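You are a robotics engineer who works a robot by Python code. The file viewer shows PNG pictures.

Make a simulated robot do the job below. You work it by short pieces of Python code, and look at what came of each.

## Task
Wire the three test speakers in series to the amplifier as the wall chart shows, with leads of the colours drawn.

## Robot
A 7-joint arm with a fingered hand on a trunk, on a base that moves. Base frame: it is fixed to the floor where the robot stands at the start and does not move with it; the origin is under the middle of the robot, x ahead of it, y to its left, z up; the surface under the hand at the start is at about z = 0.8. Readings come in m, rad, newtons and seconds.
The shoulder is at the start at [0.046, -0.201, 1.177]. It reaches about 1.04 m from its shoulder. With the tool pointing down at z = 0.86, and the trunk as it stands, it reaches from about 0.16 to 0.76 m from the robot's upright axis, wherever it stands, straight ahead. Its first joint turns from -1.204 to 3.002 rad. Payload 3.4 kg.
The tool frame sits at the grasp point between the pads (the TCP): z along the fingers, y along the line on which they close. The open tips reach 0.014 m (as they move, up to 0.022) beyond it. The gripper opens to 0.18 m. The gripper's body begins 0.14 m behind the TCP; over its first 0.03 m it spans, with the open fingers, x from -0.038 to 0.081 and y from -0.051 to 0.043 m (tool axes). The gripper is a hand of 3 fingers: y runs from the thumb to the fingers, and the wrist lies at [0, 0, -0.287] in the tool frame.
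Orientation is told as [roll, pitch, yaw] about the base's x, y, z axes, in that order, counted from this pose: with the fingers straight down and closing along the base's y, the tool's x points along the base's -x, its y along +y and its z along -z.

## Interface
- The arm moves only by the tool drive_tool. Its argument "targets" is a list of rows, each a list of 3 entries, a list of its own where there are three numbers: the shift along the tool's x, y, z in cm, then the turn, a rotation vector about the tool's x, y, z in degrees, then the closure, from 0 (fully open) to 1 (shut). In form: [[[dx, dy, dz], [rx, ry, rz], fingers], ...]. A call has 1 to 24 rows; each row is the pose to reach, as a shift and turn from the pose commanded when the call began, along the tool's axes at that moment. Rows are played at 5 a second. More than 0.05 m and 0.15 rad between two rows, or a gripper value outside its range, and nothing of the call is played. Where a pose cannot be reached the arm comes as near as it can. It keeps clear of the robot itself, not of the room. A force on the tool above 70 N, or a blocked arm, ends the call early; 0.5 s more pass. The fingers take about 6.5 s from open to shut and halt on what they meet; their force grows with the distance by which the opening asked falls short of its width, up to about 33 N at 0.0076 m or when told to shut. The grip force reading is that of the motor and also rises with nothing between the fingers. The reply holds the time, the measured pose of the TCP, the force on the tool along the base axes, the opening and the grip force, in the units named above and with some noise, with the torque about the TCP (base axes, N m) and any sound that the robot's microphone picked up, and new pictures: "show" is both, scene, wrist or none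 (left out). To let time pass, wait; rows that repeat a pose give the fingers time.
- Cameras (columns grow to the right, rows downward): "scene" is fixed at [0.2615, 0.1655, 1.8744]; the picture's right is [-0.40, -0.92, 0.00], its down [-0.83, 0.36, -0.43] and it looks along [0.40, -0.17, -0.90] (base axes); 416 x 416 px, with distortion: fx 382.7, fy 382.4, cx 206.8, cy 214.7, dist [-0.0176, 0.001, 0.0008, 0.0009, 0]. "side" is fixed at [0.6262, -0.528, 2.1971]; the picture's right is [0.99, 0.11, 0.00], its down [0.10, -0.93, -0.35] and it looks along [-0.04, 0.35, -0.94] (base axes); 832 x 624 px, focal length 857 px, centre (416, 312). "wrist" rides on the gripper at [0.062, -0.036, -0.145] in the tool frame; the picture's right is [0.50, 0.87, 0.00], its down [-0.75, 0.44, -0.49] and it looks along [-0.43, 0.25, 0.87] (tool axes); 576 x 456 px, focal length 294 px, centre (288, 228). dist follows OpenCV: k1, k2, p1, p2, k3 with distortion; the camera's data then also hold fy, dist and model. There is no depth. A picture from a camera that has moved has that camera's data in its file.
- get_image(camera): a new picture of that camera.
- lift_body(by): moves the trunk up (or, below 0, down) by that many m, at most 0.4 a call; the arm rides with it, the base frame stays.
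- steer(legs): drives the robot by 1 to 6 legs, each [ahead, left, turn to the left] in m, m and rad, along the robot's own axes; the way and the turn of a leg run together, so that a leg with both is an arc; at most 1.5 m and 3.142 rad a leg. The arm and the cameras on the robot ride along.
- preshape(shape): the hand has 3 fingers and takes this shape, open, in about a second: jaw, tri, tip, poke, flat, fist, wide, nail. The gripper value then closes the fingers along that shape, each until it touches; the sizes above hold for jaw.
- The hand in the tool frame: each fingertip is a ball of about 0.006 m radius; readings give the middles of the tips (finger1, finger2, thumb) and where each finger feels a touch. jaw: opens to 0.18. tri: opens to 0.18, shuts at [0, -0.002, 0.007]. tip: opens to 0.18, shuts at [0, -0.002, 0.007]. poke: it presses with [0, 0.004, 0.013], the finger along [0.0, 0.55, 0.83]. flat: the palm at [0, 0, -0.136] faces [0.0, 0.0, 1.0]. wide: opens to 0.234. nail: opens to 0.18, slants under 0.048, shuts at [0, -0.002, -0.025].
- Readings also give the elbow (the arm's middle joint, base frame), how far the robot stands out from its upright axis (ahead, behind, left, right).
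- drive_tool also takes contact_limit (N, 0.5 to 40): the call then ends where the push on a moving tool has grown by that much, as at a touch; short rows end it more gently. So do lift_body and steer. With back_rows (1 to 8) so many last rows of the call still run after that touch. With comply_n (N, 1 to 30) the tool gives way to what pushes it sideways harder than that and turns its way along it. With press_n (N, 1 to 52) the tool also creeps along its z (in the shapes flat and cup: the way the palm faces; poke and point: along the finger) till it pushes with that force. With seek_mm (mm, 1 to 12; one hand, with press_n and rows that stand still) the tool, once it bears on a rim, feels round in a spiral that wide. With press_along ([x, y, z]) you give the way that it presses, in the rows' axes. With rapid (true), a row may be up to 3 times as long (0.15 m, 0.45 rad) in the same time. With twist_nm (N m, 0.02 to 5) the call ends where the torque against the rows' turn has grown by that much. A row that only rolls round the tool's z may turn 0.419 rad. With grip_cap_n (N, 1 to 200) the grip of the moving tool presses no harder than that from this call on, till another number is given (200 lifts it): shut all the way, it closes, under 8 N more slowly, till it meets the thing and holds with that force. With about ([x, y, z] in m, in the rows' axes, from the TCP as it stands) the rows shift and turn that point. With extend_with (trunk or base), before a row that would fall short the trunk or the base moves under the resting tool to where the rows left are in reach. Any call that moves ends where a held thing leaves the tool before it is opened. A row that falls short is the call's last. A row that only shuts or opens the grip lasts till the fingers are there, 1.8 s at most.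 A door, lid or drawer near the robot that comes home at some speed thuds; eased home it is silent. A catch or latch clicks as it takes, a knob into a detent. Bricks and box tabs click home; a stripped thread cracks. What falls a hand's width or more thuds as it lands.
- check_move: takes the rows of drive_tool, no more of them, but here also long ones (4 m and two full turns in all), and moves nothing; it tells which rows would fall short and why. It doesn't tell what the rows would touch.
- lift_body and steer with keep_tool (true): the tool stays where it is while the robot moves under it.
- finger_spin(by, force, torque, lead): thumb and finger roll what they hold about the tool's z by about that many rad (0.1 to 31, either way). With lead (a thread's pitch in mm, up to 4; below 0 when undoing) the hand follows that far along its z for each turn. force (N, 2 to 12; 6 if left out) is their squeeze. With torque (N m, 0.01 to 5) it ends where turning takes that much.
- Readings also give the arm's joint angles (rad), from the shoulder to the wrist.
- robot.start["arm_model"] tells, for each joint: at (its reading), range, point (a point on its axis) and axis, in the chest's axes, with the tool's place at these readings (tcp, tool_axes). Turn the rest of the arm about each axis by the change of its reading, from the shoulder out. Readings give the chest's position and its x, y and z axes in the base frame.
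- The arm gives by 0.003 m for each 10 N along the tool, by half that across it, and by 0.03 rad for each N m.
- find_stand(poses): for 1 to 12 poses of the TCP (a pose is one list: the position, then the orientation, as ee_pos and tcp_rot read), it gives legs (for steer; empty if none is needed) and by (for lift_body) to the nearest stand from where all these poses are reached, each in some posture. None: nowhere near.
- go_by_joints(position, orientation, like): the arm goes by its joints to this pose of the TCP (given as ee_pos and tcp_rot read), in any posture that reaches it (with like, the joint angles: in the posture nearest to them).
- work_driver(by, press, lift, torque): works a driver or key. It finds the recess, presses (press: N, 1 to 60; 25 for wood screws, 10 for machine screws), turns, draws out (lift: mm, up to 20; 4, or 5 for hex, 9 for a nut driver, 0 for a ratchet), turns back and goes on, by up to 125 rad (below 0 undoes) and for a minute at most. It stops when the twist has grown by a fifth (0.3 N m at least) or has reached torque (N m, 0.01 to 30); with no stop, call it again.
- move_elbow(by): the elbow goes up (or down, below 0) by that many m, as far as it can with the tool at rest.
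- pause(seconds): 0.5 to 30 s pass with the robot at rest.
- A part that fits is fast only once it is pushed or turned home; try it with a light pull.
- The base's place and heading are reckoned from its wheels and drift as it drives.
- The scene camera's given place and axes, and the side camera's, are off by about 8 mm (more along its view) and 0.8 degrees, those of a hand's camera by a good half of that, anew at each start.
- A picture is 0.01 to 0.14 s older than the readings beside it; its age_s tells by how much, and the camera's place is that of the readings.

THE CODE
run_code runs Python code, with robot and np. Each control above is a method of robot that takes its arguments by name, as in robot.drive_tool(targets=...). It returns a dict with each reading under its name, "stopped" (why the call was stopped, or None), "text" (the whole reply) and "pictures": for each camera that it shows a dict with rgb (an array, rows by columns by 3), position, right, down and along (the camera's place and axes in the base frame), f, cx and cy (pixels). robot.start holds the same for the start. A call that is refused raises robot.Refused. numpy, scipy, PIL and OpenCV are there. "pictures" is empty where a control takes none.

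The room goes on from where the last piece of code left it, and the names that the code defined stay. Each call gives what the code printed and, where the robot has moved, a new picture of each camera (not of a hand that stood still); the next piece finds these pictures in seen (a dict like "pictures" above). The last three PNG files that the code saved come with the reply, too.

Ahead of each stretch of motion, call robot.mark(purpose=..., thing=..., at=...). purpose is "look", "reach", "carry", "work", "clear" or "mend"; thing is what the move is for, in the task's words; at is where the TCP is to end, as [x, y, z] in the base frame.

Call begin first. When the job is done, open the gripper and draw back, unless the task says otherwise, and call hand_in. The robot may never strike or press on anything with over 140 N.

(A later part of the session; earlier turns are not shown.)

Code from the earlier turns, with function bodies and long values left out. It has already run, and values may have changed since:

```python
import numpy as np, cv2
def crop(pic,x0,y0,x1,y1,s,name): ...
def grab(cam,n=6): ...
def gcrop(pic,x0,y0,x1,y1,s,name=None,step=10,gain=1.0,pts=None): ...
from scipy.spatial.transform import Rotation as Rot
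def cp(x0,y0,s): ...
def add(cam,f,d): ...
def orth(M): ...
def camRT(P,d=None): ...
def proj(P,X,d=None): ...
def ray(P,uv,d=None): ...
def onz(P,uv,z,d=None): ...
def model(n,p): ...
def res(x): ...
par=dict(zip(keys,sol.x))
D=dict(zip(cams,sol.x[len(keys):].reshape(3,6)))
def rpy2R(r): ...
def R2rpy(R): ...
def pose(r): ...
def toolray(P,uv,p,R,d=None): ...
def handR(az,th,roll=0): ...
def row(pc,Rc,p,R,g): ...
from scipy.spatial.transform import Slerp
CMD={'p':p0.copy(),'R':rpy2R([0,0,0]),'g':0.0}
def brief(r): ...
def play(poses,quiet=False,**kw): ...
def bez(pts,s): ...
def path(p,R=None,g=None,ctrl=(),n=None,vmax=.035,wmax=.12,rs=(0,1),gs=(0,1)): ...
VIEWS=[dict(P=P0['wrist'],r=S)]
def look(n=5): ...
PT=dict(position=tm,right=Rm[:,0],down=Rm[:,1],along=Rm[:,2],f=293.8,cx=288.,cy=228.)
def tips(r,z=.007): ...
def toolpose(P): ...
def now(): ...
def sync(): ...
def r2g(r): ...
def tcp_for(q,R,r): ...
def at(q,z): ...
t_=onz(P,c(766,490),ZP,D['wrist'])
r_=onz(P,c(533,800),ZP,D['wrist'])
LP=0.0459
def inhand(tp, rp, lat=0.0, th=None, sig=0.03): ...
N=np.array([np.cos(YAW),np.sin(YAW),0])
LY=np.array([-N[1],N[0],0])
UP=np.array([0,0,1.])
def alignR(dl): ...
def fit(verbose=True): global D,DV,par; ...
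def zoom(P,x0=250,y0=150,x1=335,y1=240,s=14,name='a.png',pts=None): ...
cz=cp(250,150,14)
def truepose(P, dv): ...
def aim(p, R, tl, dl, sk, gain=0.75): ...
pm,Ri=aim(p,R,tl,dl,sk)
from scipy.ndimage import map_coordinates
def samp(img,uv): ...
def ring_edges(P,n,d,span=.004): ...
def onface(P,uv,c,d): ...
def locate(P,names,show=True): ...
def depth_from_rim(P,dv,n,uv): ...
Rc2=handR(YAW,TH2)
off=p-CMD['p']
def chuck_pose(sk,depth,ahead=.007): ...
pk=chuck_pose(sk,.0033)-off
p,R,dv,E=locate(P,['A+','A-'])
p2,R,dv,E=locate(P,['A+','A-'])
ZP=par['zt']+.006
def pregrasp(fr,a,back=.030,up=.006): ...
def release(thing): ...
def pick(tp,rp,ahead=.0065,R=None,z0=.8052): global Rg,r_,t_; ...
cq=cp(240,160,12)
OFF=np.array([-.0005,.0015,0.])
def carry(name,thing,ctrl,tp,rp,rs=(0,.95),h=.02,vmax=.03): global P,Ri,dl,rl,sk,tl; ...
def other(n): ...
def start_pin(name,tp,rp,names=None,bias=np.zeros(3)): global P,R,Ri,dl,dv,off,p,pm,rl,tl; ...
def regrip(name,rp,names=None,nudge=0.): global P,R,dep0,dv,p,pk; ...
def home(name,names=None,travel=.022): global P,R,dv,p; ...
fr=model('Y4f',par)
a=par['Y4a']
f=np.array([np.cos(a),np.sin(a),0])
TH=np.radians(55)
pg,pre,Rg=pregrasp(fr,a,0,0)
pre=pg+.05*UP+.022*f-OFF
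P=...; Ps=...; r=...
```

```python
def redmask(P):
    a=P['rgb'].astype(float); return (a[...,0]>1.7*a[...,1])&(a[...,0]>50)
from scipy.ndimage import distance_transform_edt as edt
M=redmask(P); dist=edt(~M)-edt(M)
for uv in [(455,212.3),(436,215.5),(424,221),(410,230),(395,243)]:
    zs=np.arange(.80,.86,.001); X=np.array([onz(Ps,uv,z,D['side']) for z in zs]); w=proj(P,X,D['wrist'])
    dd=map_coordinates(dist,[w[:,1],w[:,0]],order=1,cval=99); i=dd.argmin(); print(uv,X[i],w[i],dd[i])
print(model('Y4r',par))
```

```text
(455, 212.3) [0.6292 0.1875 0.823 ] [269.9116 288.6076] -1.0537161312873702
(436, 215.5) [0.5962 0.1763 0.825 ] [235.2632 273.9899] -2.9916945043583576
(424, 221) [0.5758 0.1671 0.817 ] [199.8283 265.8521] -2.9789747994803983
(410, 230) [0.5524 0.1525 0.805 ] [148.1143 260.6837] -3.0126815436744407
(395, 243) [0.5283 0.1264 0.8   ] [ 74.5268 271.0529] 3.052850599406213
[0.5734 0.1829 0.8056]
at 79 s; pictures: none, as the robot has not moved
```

```python
def pick(tp,rp,ahead=.0065,R=None,z0=.8054,ctrl=None,dyaw=0,roll=0):
    global t_,r_,Rg,P
    P=dict(VIEWS[-1]['P']); pc_=toolpose(P)[0]
    dz=.5*(.5*(pc_[2]+LAST['ee_pos'][2])-CMD['p'][2])
    P['position']=P['position']+CMD['p']-pc_+[0,0,dz]
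    t_=onz(P,tp,ZP,D['wrist']); r_=onz(P,rp,ZP,D['wrist']); a=np.arctan2(*(t_-r_)[1::-1]); print('plug',t_,r_,np.linalg.norm(t_-r_),a,'dz',dz)
    assert abs(np.linalg.norm(t_-r_)-LP)<.003
    f=np.array([np.cos(a),np.sin(a),0]); Rg=handR(a+dyaw,TH,roll) if R is None else R
    q=(t_+r_)/2+(ahead-LP/2)*f; z0=z0-dz*.5
    e=tcp_for(at(q,z0+.0036),Rg,.018)
    ps=path(e,Rg,r2g(.018),vmax=.008,ctrl=[] if ctrl is None else [e+ctrl[0]*f+ctrl[1]*UP])
    for rr,z in [(.017,.0018),(.0155,.0008),(.014,0)]: ps.append((tcp_for(at(q,z0+z),Rg,rr),Rg,r2g(rr)))
    pe=tcp_for(at(q,z0),Rg,.0127)
    ps+=[(pe,Rg,r2g(.0122)),(pe,Rg,r2g(.0105)),(pe,Rg,r2g(.0105))]
    r=play(ps,grip_cap_n=3)
    P=look(); gcrop(P,240,160,320,250,12,'a.png',step=5)
    return r
c7=cp(150,100,7)
r=pick(c7(661,742),c7(383,1027),ahead=.009,ctrl=(.018,.004))
```

```text
plug [0.58   0.2293 0.8056] [0.5747 0.183  0.8056] 0.04657387893482987 1.4579191275657208 dz 0.00015783552834314207
stop: None | ee [0.5724 0.1918 0.816 ] err mm [-3.1507  1.6092  1.4623] rot err [-0.0002  0.0008 -0.0022] F [-1.0, 1.0, 3.7] w 0.012 gf 2.7
    mean force: [-0.57, 1.47, 4.18]
    torque: [0.02, 0.04, -0.02]
    fingertips: [[0.0063, 0.0039, 0.0064], [-0.0083, 0.008, 0.0068], [0.0002, -0.0118, 0.0069]]
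    touch: [-, [-0.0068, 0.0029, 0.0064], [-0.0031, -0.0108, 0.01]]
    joint angles: [1.712, 0.387, -2.251, 1.796, 0.962, 0.045, 1.529]
    joints allow a turn about the tool's z of: [3.142, -6.283]
at 82 s; pictures: scene, wrist, side, a.png
```

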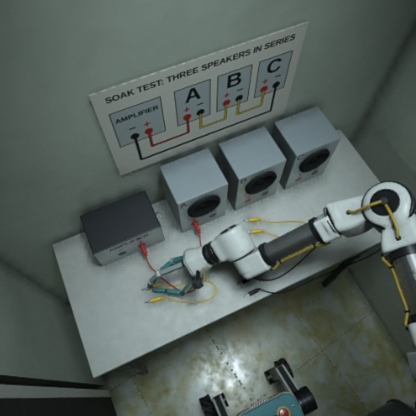

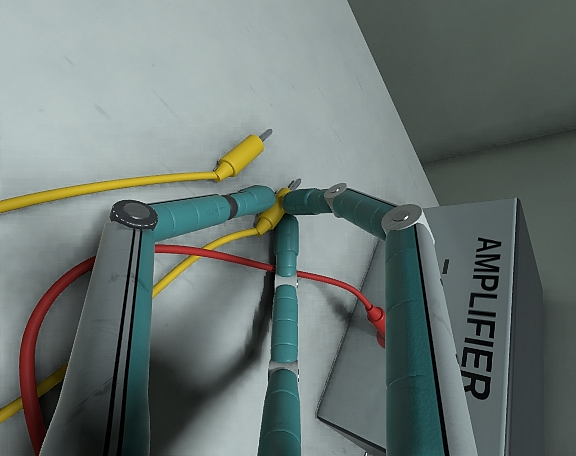

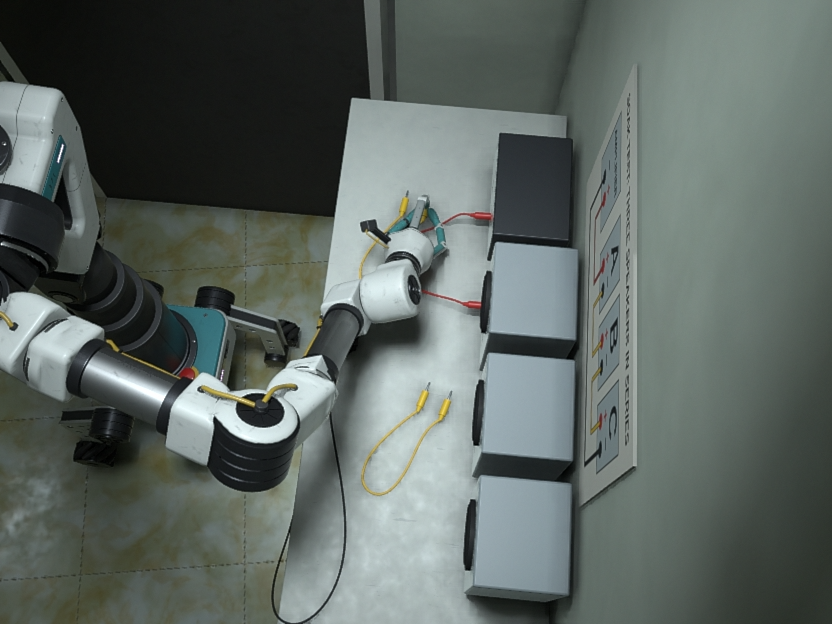

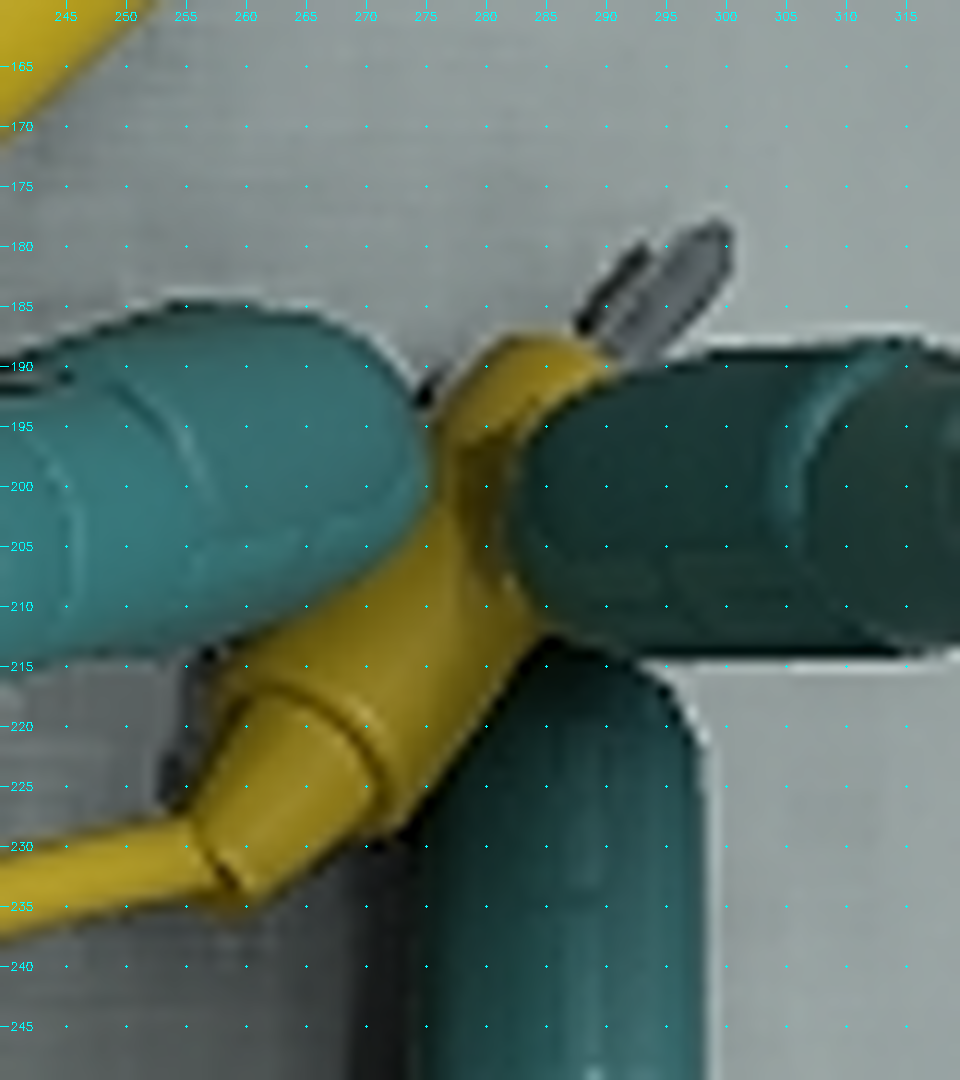

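```python
tl,rl,dl=inhand(cq(724,222),cq(305,760)); sk=model('A-',par)
robot.mark(purpose='carry',thing='first yellow lead, first plug, to speaker A -',at=(sk-alignR(dl)@tl).tolist())
pc=CMD['p'].copy()
ps=[(pc+[0,0,z],CMD['R'],CMD['g']) for z in (.0012,.0035,.008)]
CMD0=dict(CMD); CMD['p']=pc+[0,0,.008]
ps+=path(np.array([.495,.195,.915]),handR(1.25,TH),ctrl=[pc+[0,.005,.05]],vmax=.018)
CMD.update(CMD0)
r=play(ps)
P=look(); zoom(P,pts=proj(PT,np.array([tl,rl]),D['wrist']))
Pc=grab('scene'); gcrop(Pc,110,200,280,330,7,'b.png',step=10)
```

```text
in hand: from rear 10.3 lat 0.1 up -0.5 mm, yaw 1.8 pitch 0.1 deg [ 0.1  0.3  0.  -0.2  0.2  1.1  0.  -0.2]
stop: None | ee [0.4946 0.1961 0.9148] err mm [-0.4  1.1 -0.2] rot err [ 0.0033  0.0009 -0.0027] F [-0.3, -0.7, -0.4] w 0.0126 gf 3.2
    torque: [0.0, 0.0, 0.02]
    fingertips: [[0.0047, 0.0033, 0.0056], [-0.0083, 0.008, 0.0068], [0.0002, -0.0118, 0.0069]]
    touch: [[0.0018, 0.0008, 0.0089], [-0.007, 0.0026, 0.007], [-0.0021, -0.0075, 0.0069]]
    joint angles: [1.485, 0.583, -1.813, 2.229, 0.571, -0.595, 1.895]
    joints allow a turn about the tool's z of: [2.443, -6.283]
at 85 s; pictures: scene, wrist, side, a.png, b.png
```

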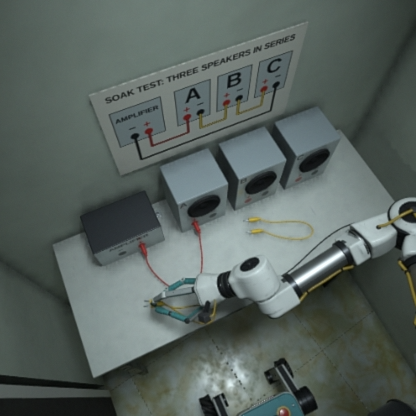

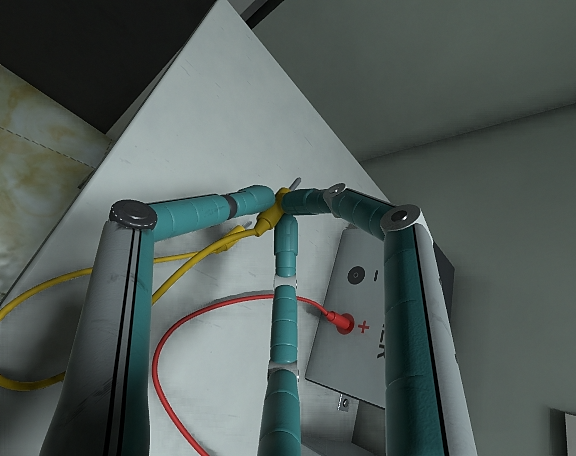

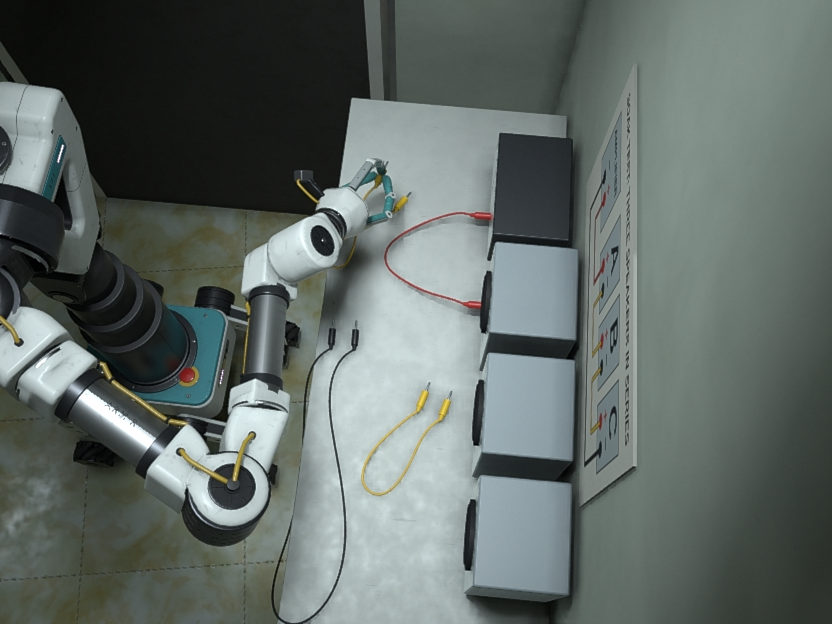

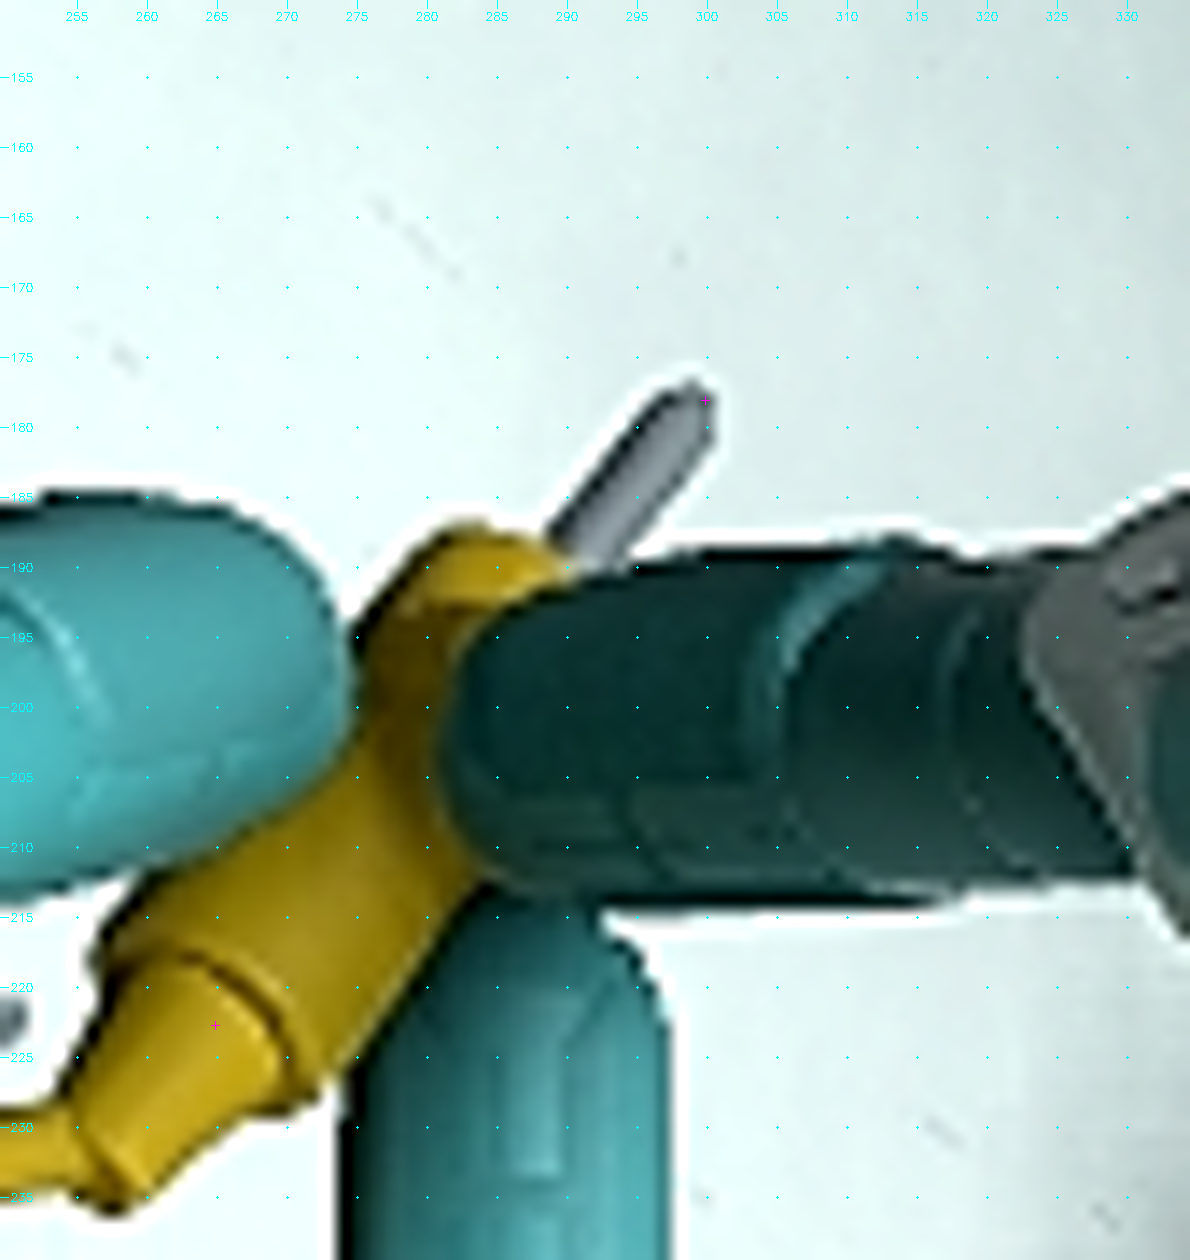

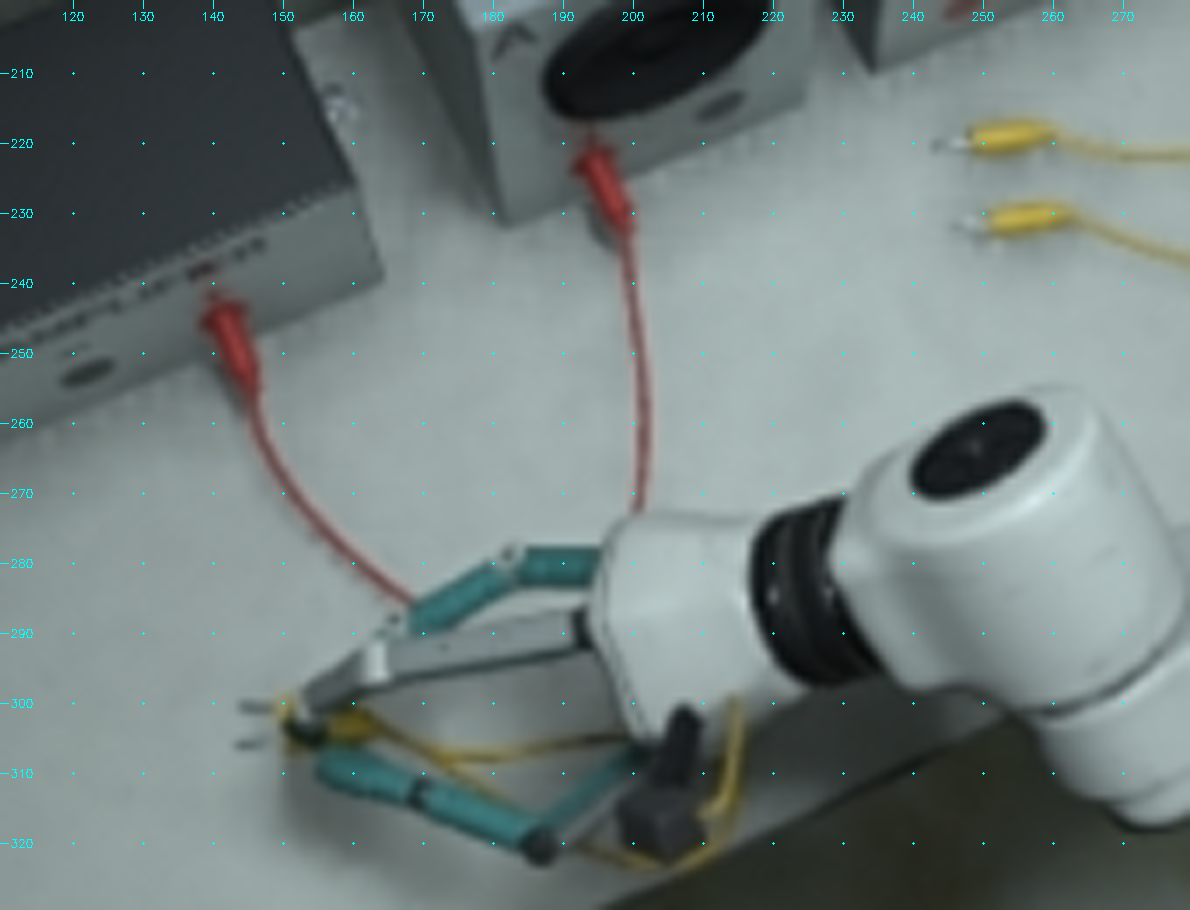

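```python
def carry2(name,ctrl,tp,rp,rs=(0,.95),vmax=.03):
    global sk,tl,rl,dl,P,Ri
    tl,rl,dl=inhand(tp,rp); sk=model(name,par); Ri=alignR(dl); pre=sk-.012*N-Ri@tl-OFF
    ps=path(pre,Ri,ctrl=list(ctrl)+[pre-.03*N+.005*UP],wmax=.125,vmax=vmax,rs=rs); print('rows',len(ps))
    while ps:
        r=play(ps[:24]); ps=ps[24:]
        if r['stopped']: break
    P=look(); zoom(P,pts=np.r_[proj(PT,np.array([tl,rl]),D['wrist']),[proj(P,sk,D['wrist'])]])
    return r
OFF=np.array([-.0015,.002,0.])
r=carry2('A-',[[.55,.12,.95],[.56,-.05,.91]],cz(703,387),cz(205,1030),rs=(.3,.97),vmax=.025)
```

```text
in hand: from rear 10.3 lat 0.2 up -1.0 mm, yaw 2.7 pitch 1.4 deg [ 0.1  0.4  0.1 -0.3  0.4  1.6  0.4 -0.5]
rows 21
stop: None | ee [ 0.6465 -0.0518  0.8471] err mm [-1.4599  0.3945 -0.6718] rot err [-0.0006 -0.0063  0.0007] F [-0.2, 0.3, -1.0] w 0.0126 gf 3.3
    torque: [0.01, 0.01, 0.0]
    fingertips: [[0.0047, 0.0033, 0.0056], [-0.0083, 0.008, 0.0068], [0.0002, -0.0118, 0.0069]]
    touch: [[0.0006, 0.0008, 0.0086], [-0.0066, 0.0019, 0.0068], [-0.002, -0.0085, 0.0062]]
    joint angles: [1.11, 0.609, -1.604, 2.117, 0.061, -1.529, 2.655]
    joints allow a turn about the tool's z of: [1.571, -6.283]
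at 90 s; pictures: scene, wrist, side, a.png
```

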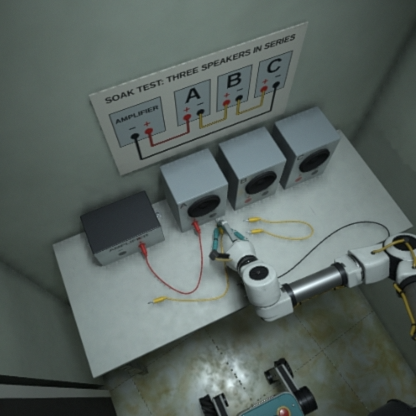

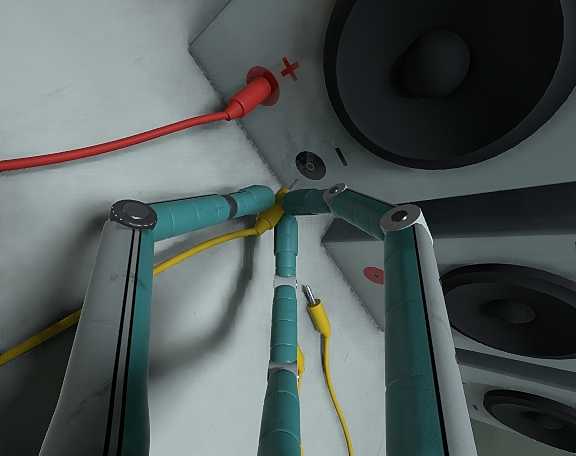

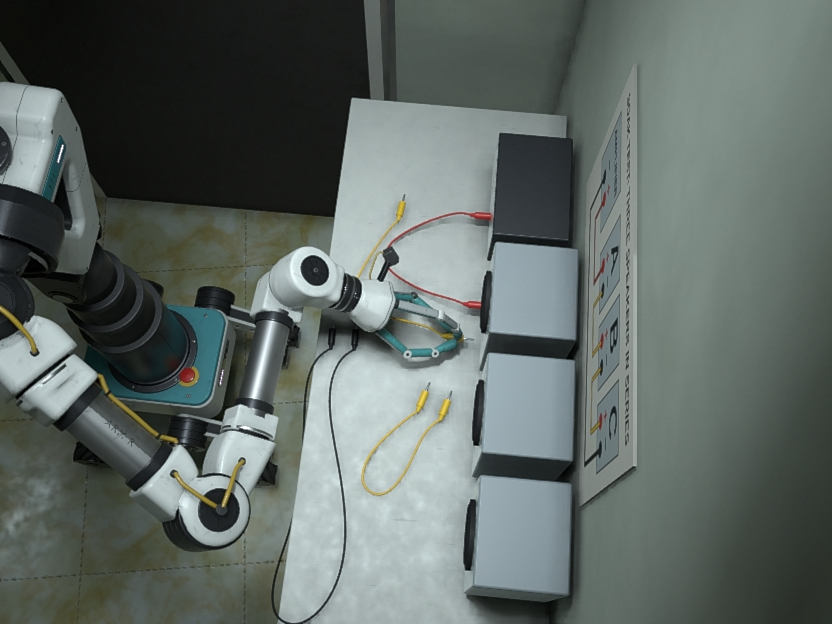

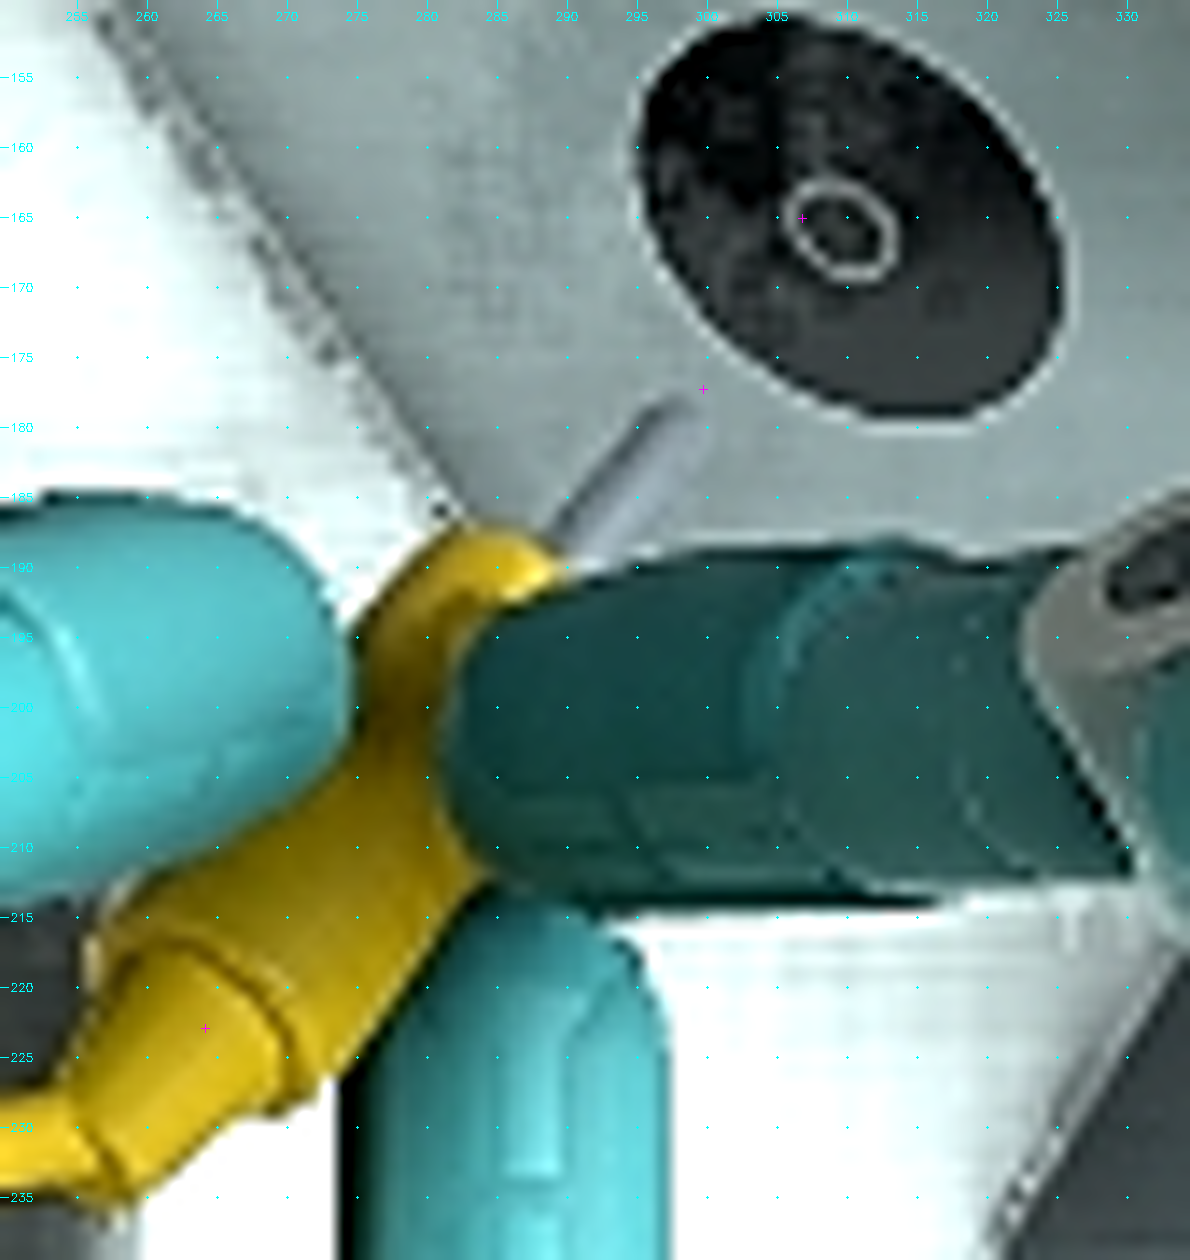

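```python
r=start_pin('A-',cz(701,394),cz(205,1023))
```

```text
in hand: from rear 10.0 lat 0.2 up -1.2 mm, yaw 2.0 pitch 0.8 deg [ 0.1  0.3  0.1 -0.1  0.4  1.1  0.2 -0.6]
rings {'A-': 69, 'A+': 60} dv mm [-2.186  -0.2788 -0.2761] dr 0.09 res 0.15 tool-cmd mm [-3.4179  2.0978 -1.2007]
hole - tip mm [13.5664  0.1745  1.5649] dir [-0.4995 -0.2222]
stop: stopped in row 11: the force on the tool changed by as much as was asked; the commanded pose now lies on the row's line, as far along as the tool got | ee [ 0.6599 -0.0516  0.8487] err mm [-6.5935  0.3315 -0.5265] rot err [-0.0007 -0.0034 -0.0059] F [-1.6, 0.2, -0.1] w 0.0119 gf 2.6
    torque: [-0.02, 0.01, 0.01]
    fingertips: [[0.0047, 0.0033, 0.0056], [-0.0083, 0.008, 0.0068], [0.0002, -0.0118, 0.0069]]
    touch: [-, [-0.0063, 0.0023, 0.0069], [-0.0025, -0.0085, 0.0069]]
    joint angles: [1.115, 0.604, -1.587, 2.082, 0.077, -1.501, 2.635]
    joints allow a turn about the tool's z of: [1.745, -6.283]
    stopped in row 11: the force on the tool changed by as much as was asked; the commanded pose now lies on the row's line, as far along as the tool got
rings {'A-': 43, 'A+': 61} dv mm [-0.704  -0.6107 -0.0979] dr 0.1 res 0.17 tool-cmd mm [-1.5385  1.0919 -0.4582]
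travel past mouth 0.0002745133748338899
at 92 s; pictures: scene, wrist, side, a.png
```

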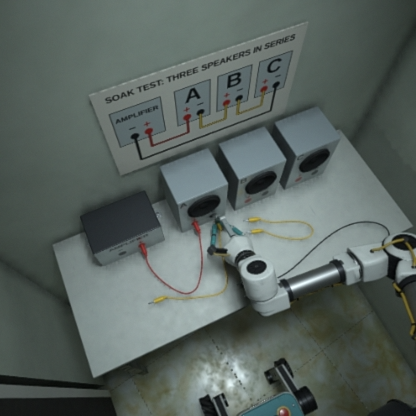

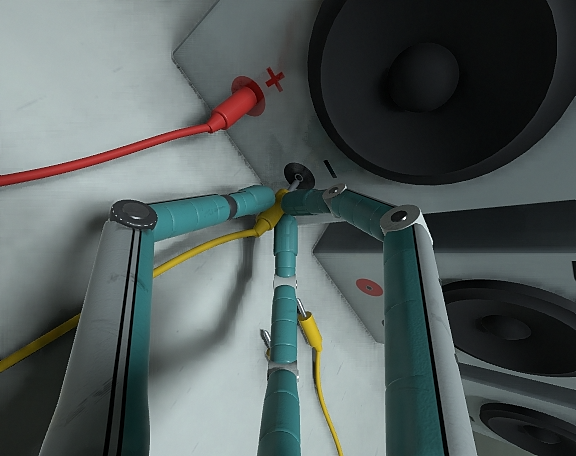

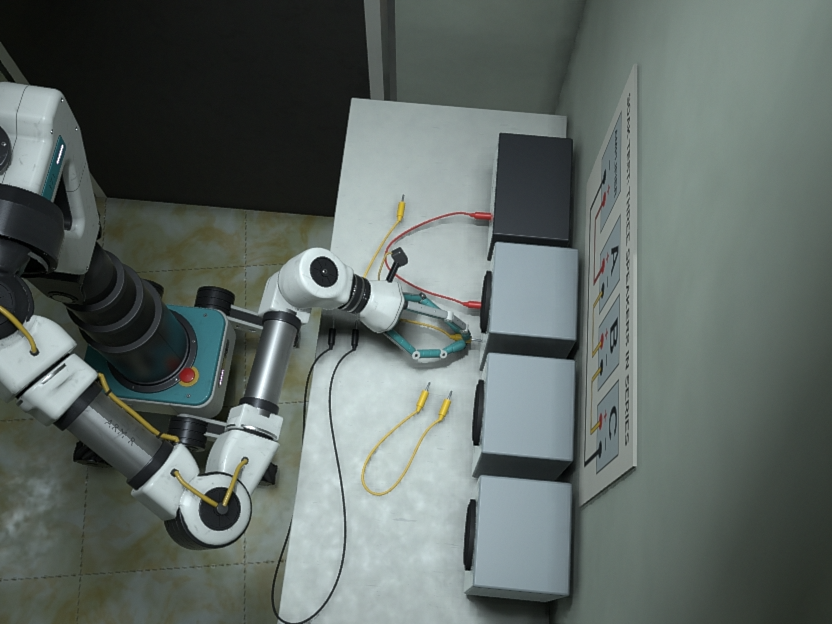

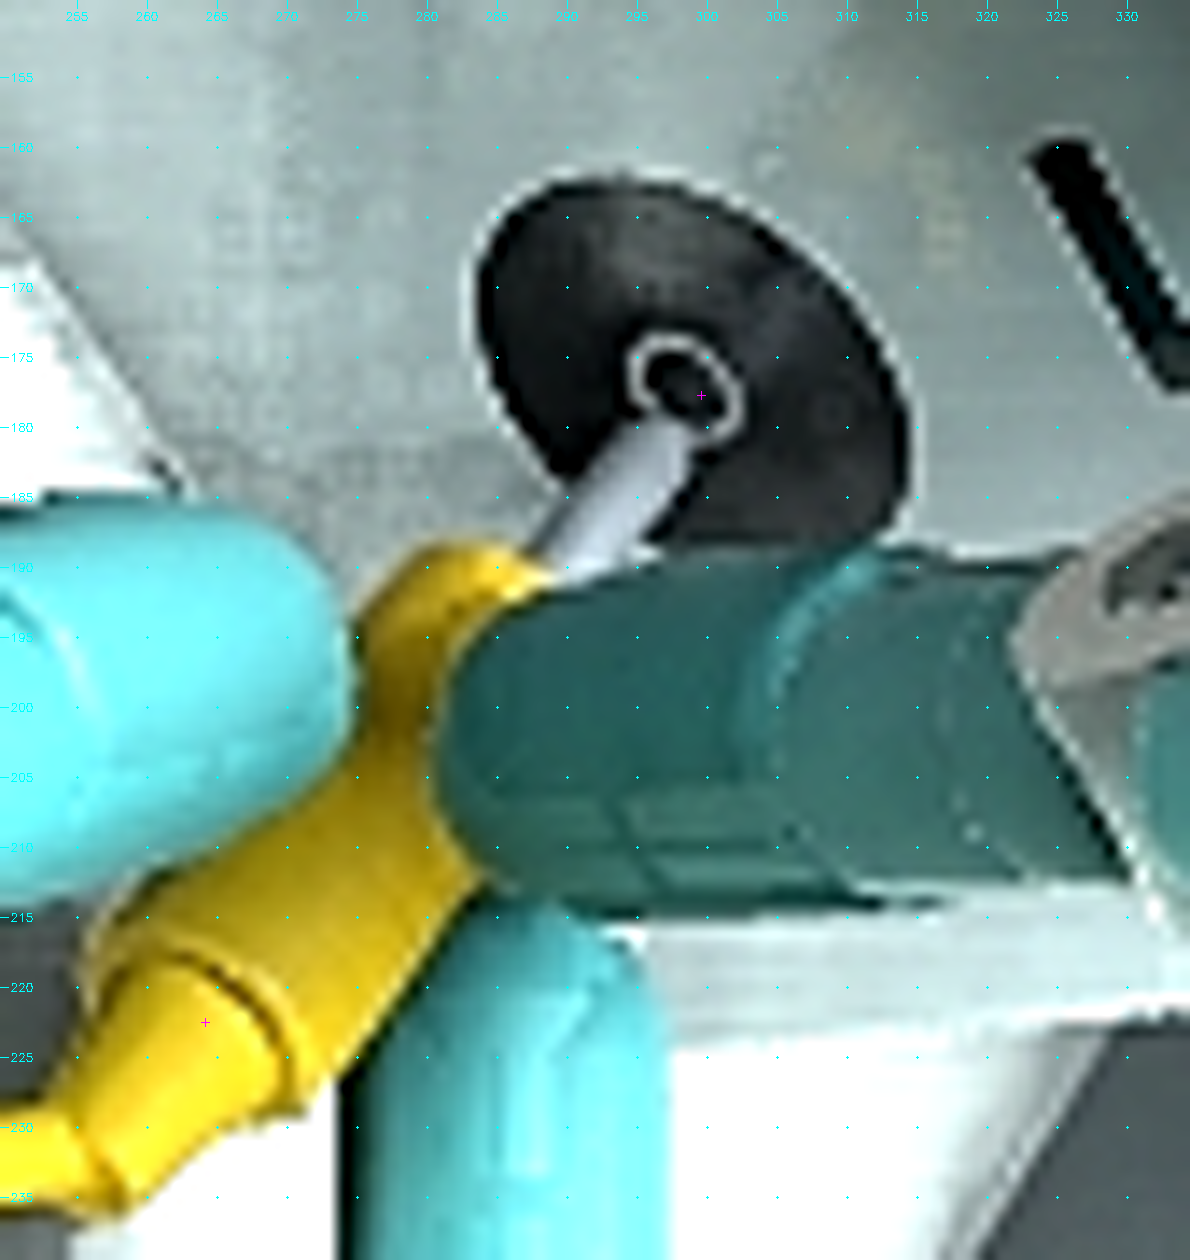

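```python
def retry(name,tip_px,hole_px,names=None,to=.006):
    global pm,P,p,R,dv
    names=names or [name,other(name)]; sk=model(name,par)
    X=onface(VIEWS[-1]['P'],np.array([tip_px,hole_px]),sk,D['wrist']+dv); d=X[1]-X[0]; print('shift left, up mm',d@LY*1e3,d[2]*1e3)
    robot.mark(purpose='mend',thing='plug into socket '+name.replace('M','amplifier '),at=(CMD['p']+d+.004*N).tolist())
    pc=CMD['p'].copy(); g=CMD['g']; pm=pc+d
    ps=[(pc-.0015*N,Ri,g),(pc-.0025*N+.4*d,Ri,g),(pm-.0025*N,Ri,g)]+[(pm+s*N,Ri,g) for s in np.arange(-.002,to-.0004,.001)]
    r=play(ps,contact_limit=4)
    p_0=p.copy(); P=look(); p,R,dv,E=locate(P,names); s=(p-p_0)@N; print('travel',s)
    if r['stopped']: CMD['p']=pm+s*N
    zoom(P); return r
r=retry('A-',cz(674,428),cz(686,386))
```

```text
shift left, up mm 2.0835998663711237 2.30745959169143
stop: None | ee [ 0.6645 -0.0501  0.8505] err mm [-2.2301 -0.2567 -1.0339] rot err [-0.0007 -0.0034 -0.0059] F [-0.7, -0.7, -0.1] w 0.0118 gf 2.8
    torque: [-0.01, 0.03, -0.01]
    fingertips: [[0.0047, 0.0033, 0.0056], [-0.0083, 0.008, 0.0068], [0.0002, -0.0118, 0.0069]]
    touch: [[0.0017, 0.0, 0.009], [-0.0069, 0.0032, 0.0073], [-0.0024, -0.0083, 0.0071]]
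    joint angles: [1.117, 0.595, -1.576, 2.07, 0.084, -1.499, 2.627]
    joints allow a turn about the tool's z of: [1.745, -6.283]
rings {'A-': 39, 'A+': 56} dv mm [-1.5569  0.8186 -0.6099] dr 0.06 res 0.17 tool-cmd mm [-4.0434  1.6387 -1.1369]
travel 0.004366323378680812
at 95 s; pictures: scene, wrist, side, a.png
```

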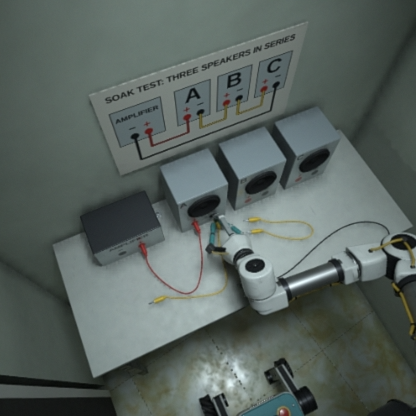

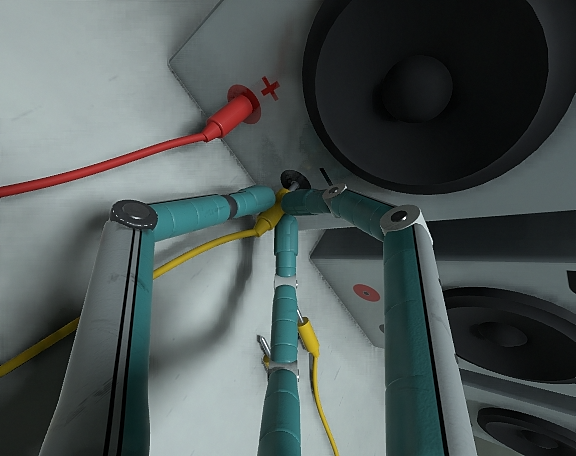

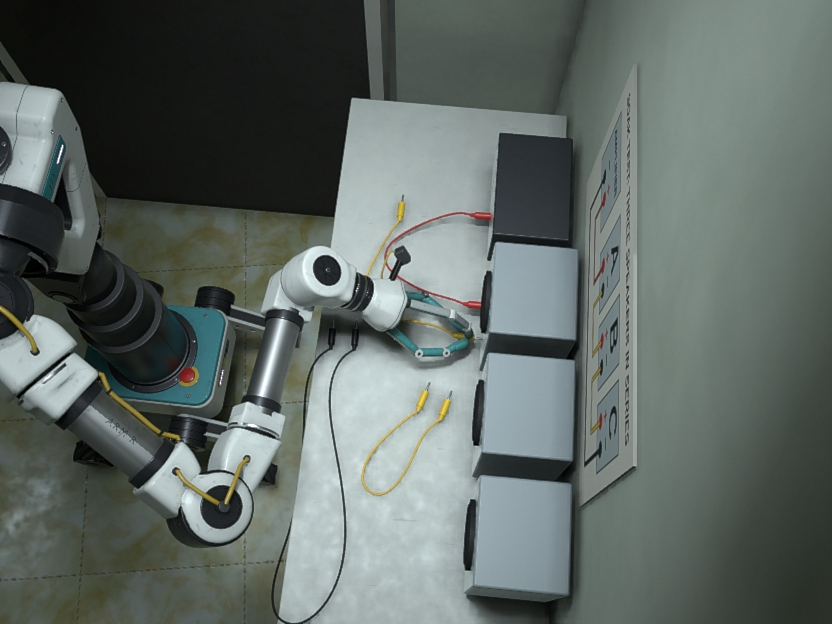

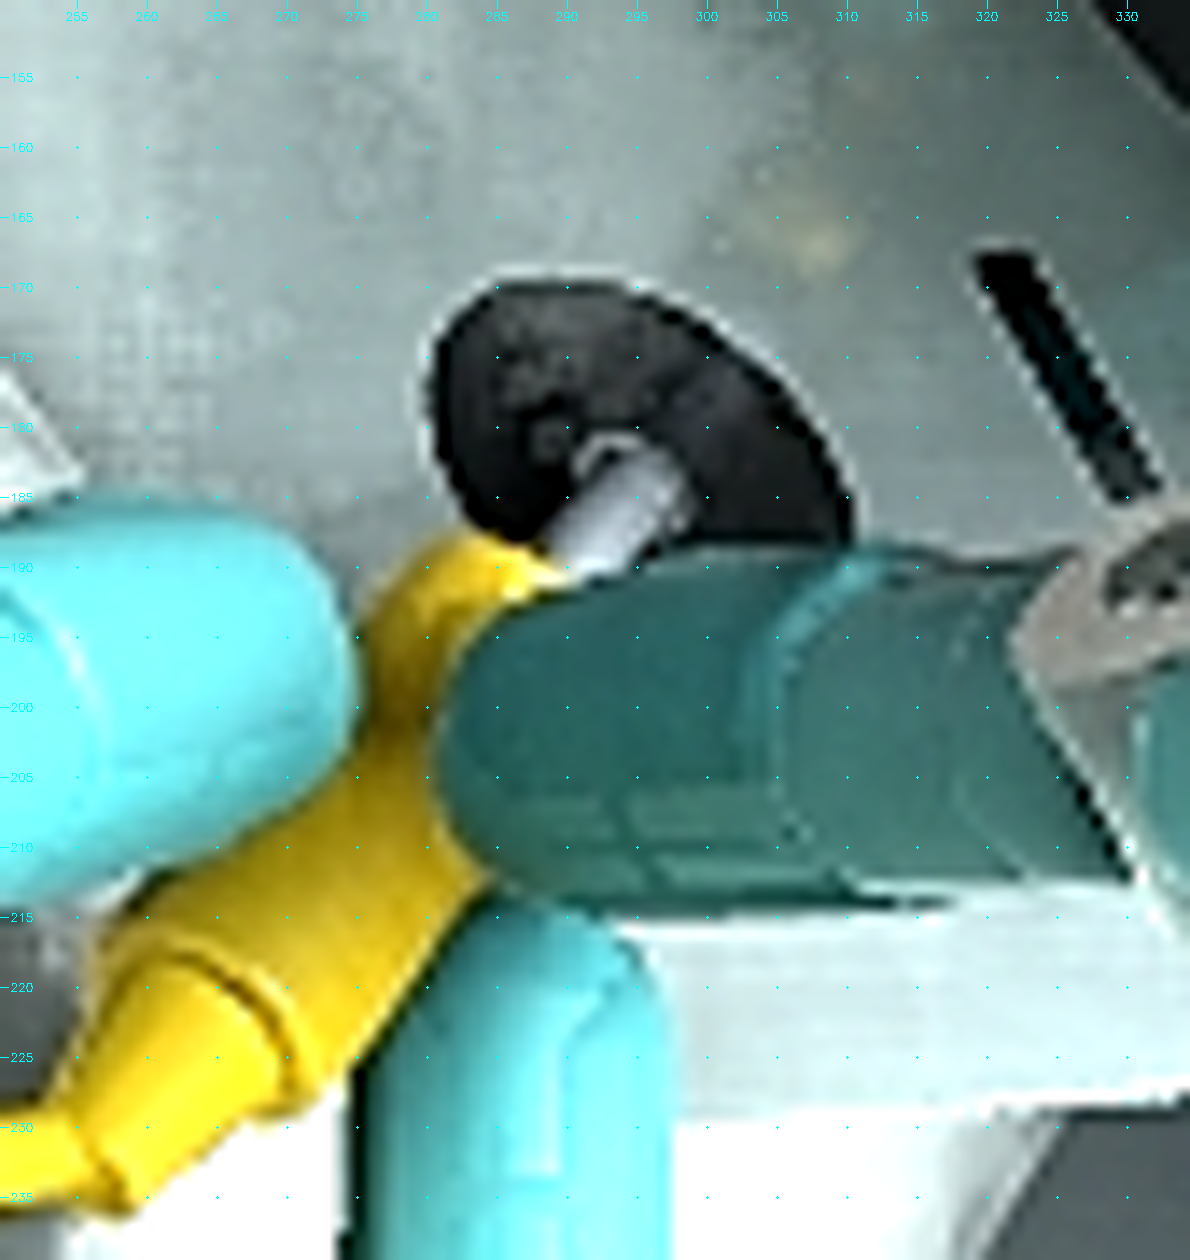

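```python
r=regrip('A-',cz(203,1028),nudge=.0012)
```

```text
depth 0.006000000000000001 0.6905131099816036
stop: None | ee [ 0.6602 -0.0507  0.8429] err mm [-0.8719  0.8778  0.5571] rot err [ 0.0005 -0.0016 -0.002 ] F [0.6, 0.3, 1.2] w 0.01 gf 10.6
    mean force: [0.54, 0.21, 0.55]
    torque: [0.01, -0.01, -0.01]
    fingertips: [[0.0079, 0.0052, 0.0067], [-0.0088, 0.0067, 0.007], [-0.0004, -0.009, 0.007]]
    touch: [[0.0045, 0.0023, 0.0078], [-0.0068, 0.0036, 0.0053], [-0.0009, -0.0055, 0.0068]]
    joint angles: [0.981, 0.627, -1.609, 2.021, -0.288, -1.396, 2.688]
    joints allow a turn about the tool's z of: [1.571, -6.283]
rings {'A-': 36, 'A+': 58} dv mm [-1.7444 -0.4554 -0.2358] dr 0.12 res 0.12 tool-cmd mm [-2.9789  2.0096 -0.4893]
at 100 s; pictures: scene, wrist, side, a.png
```

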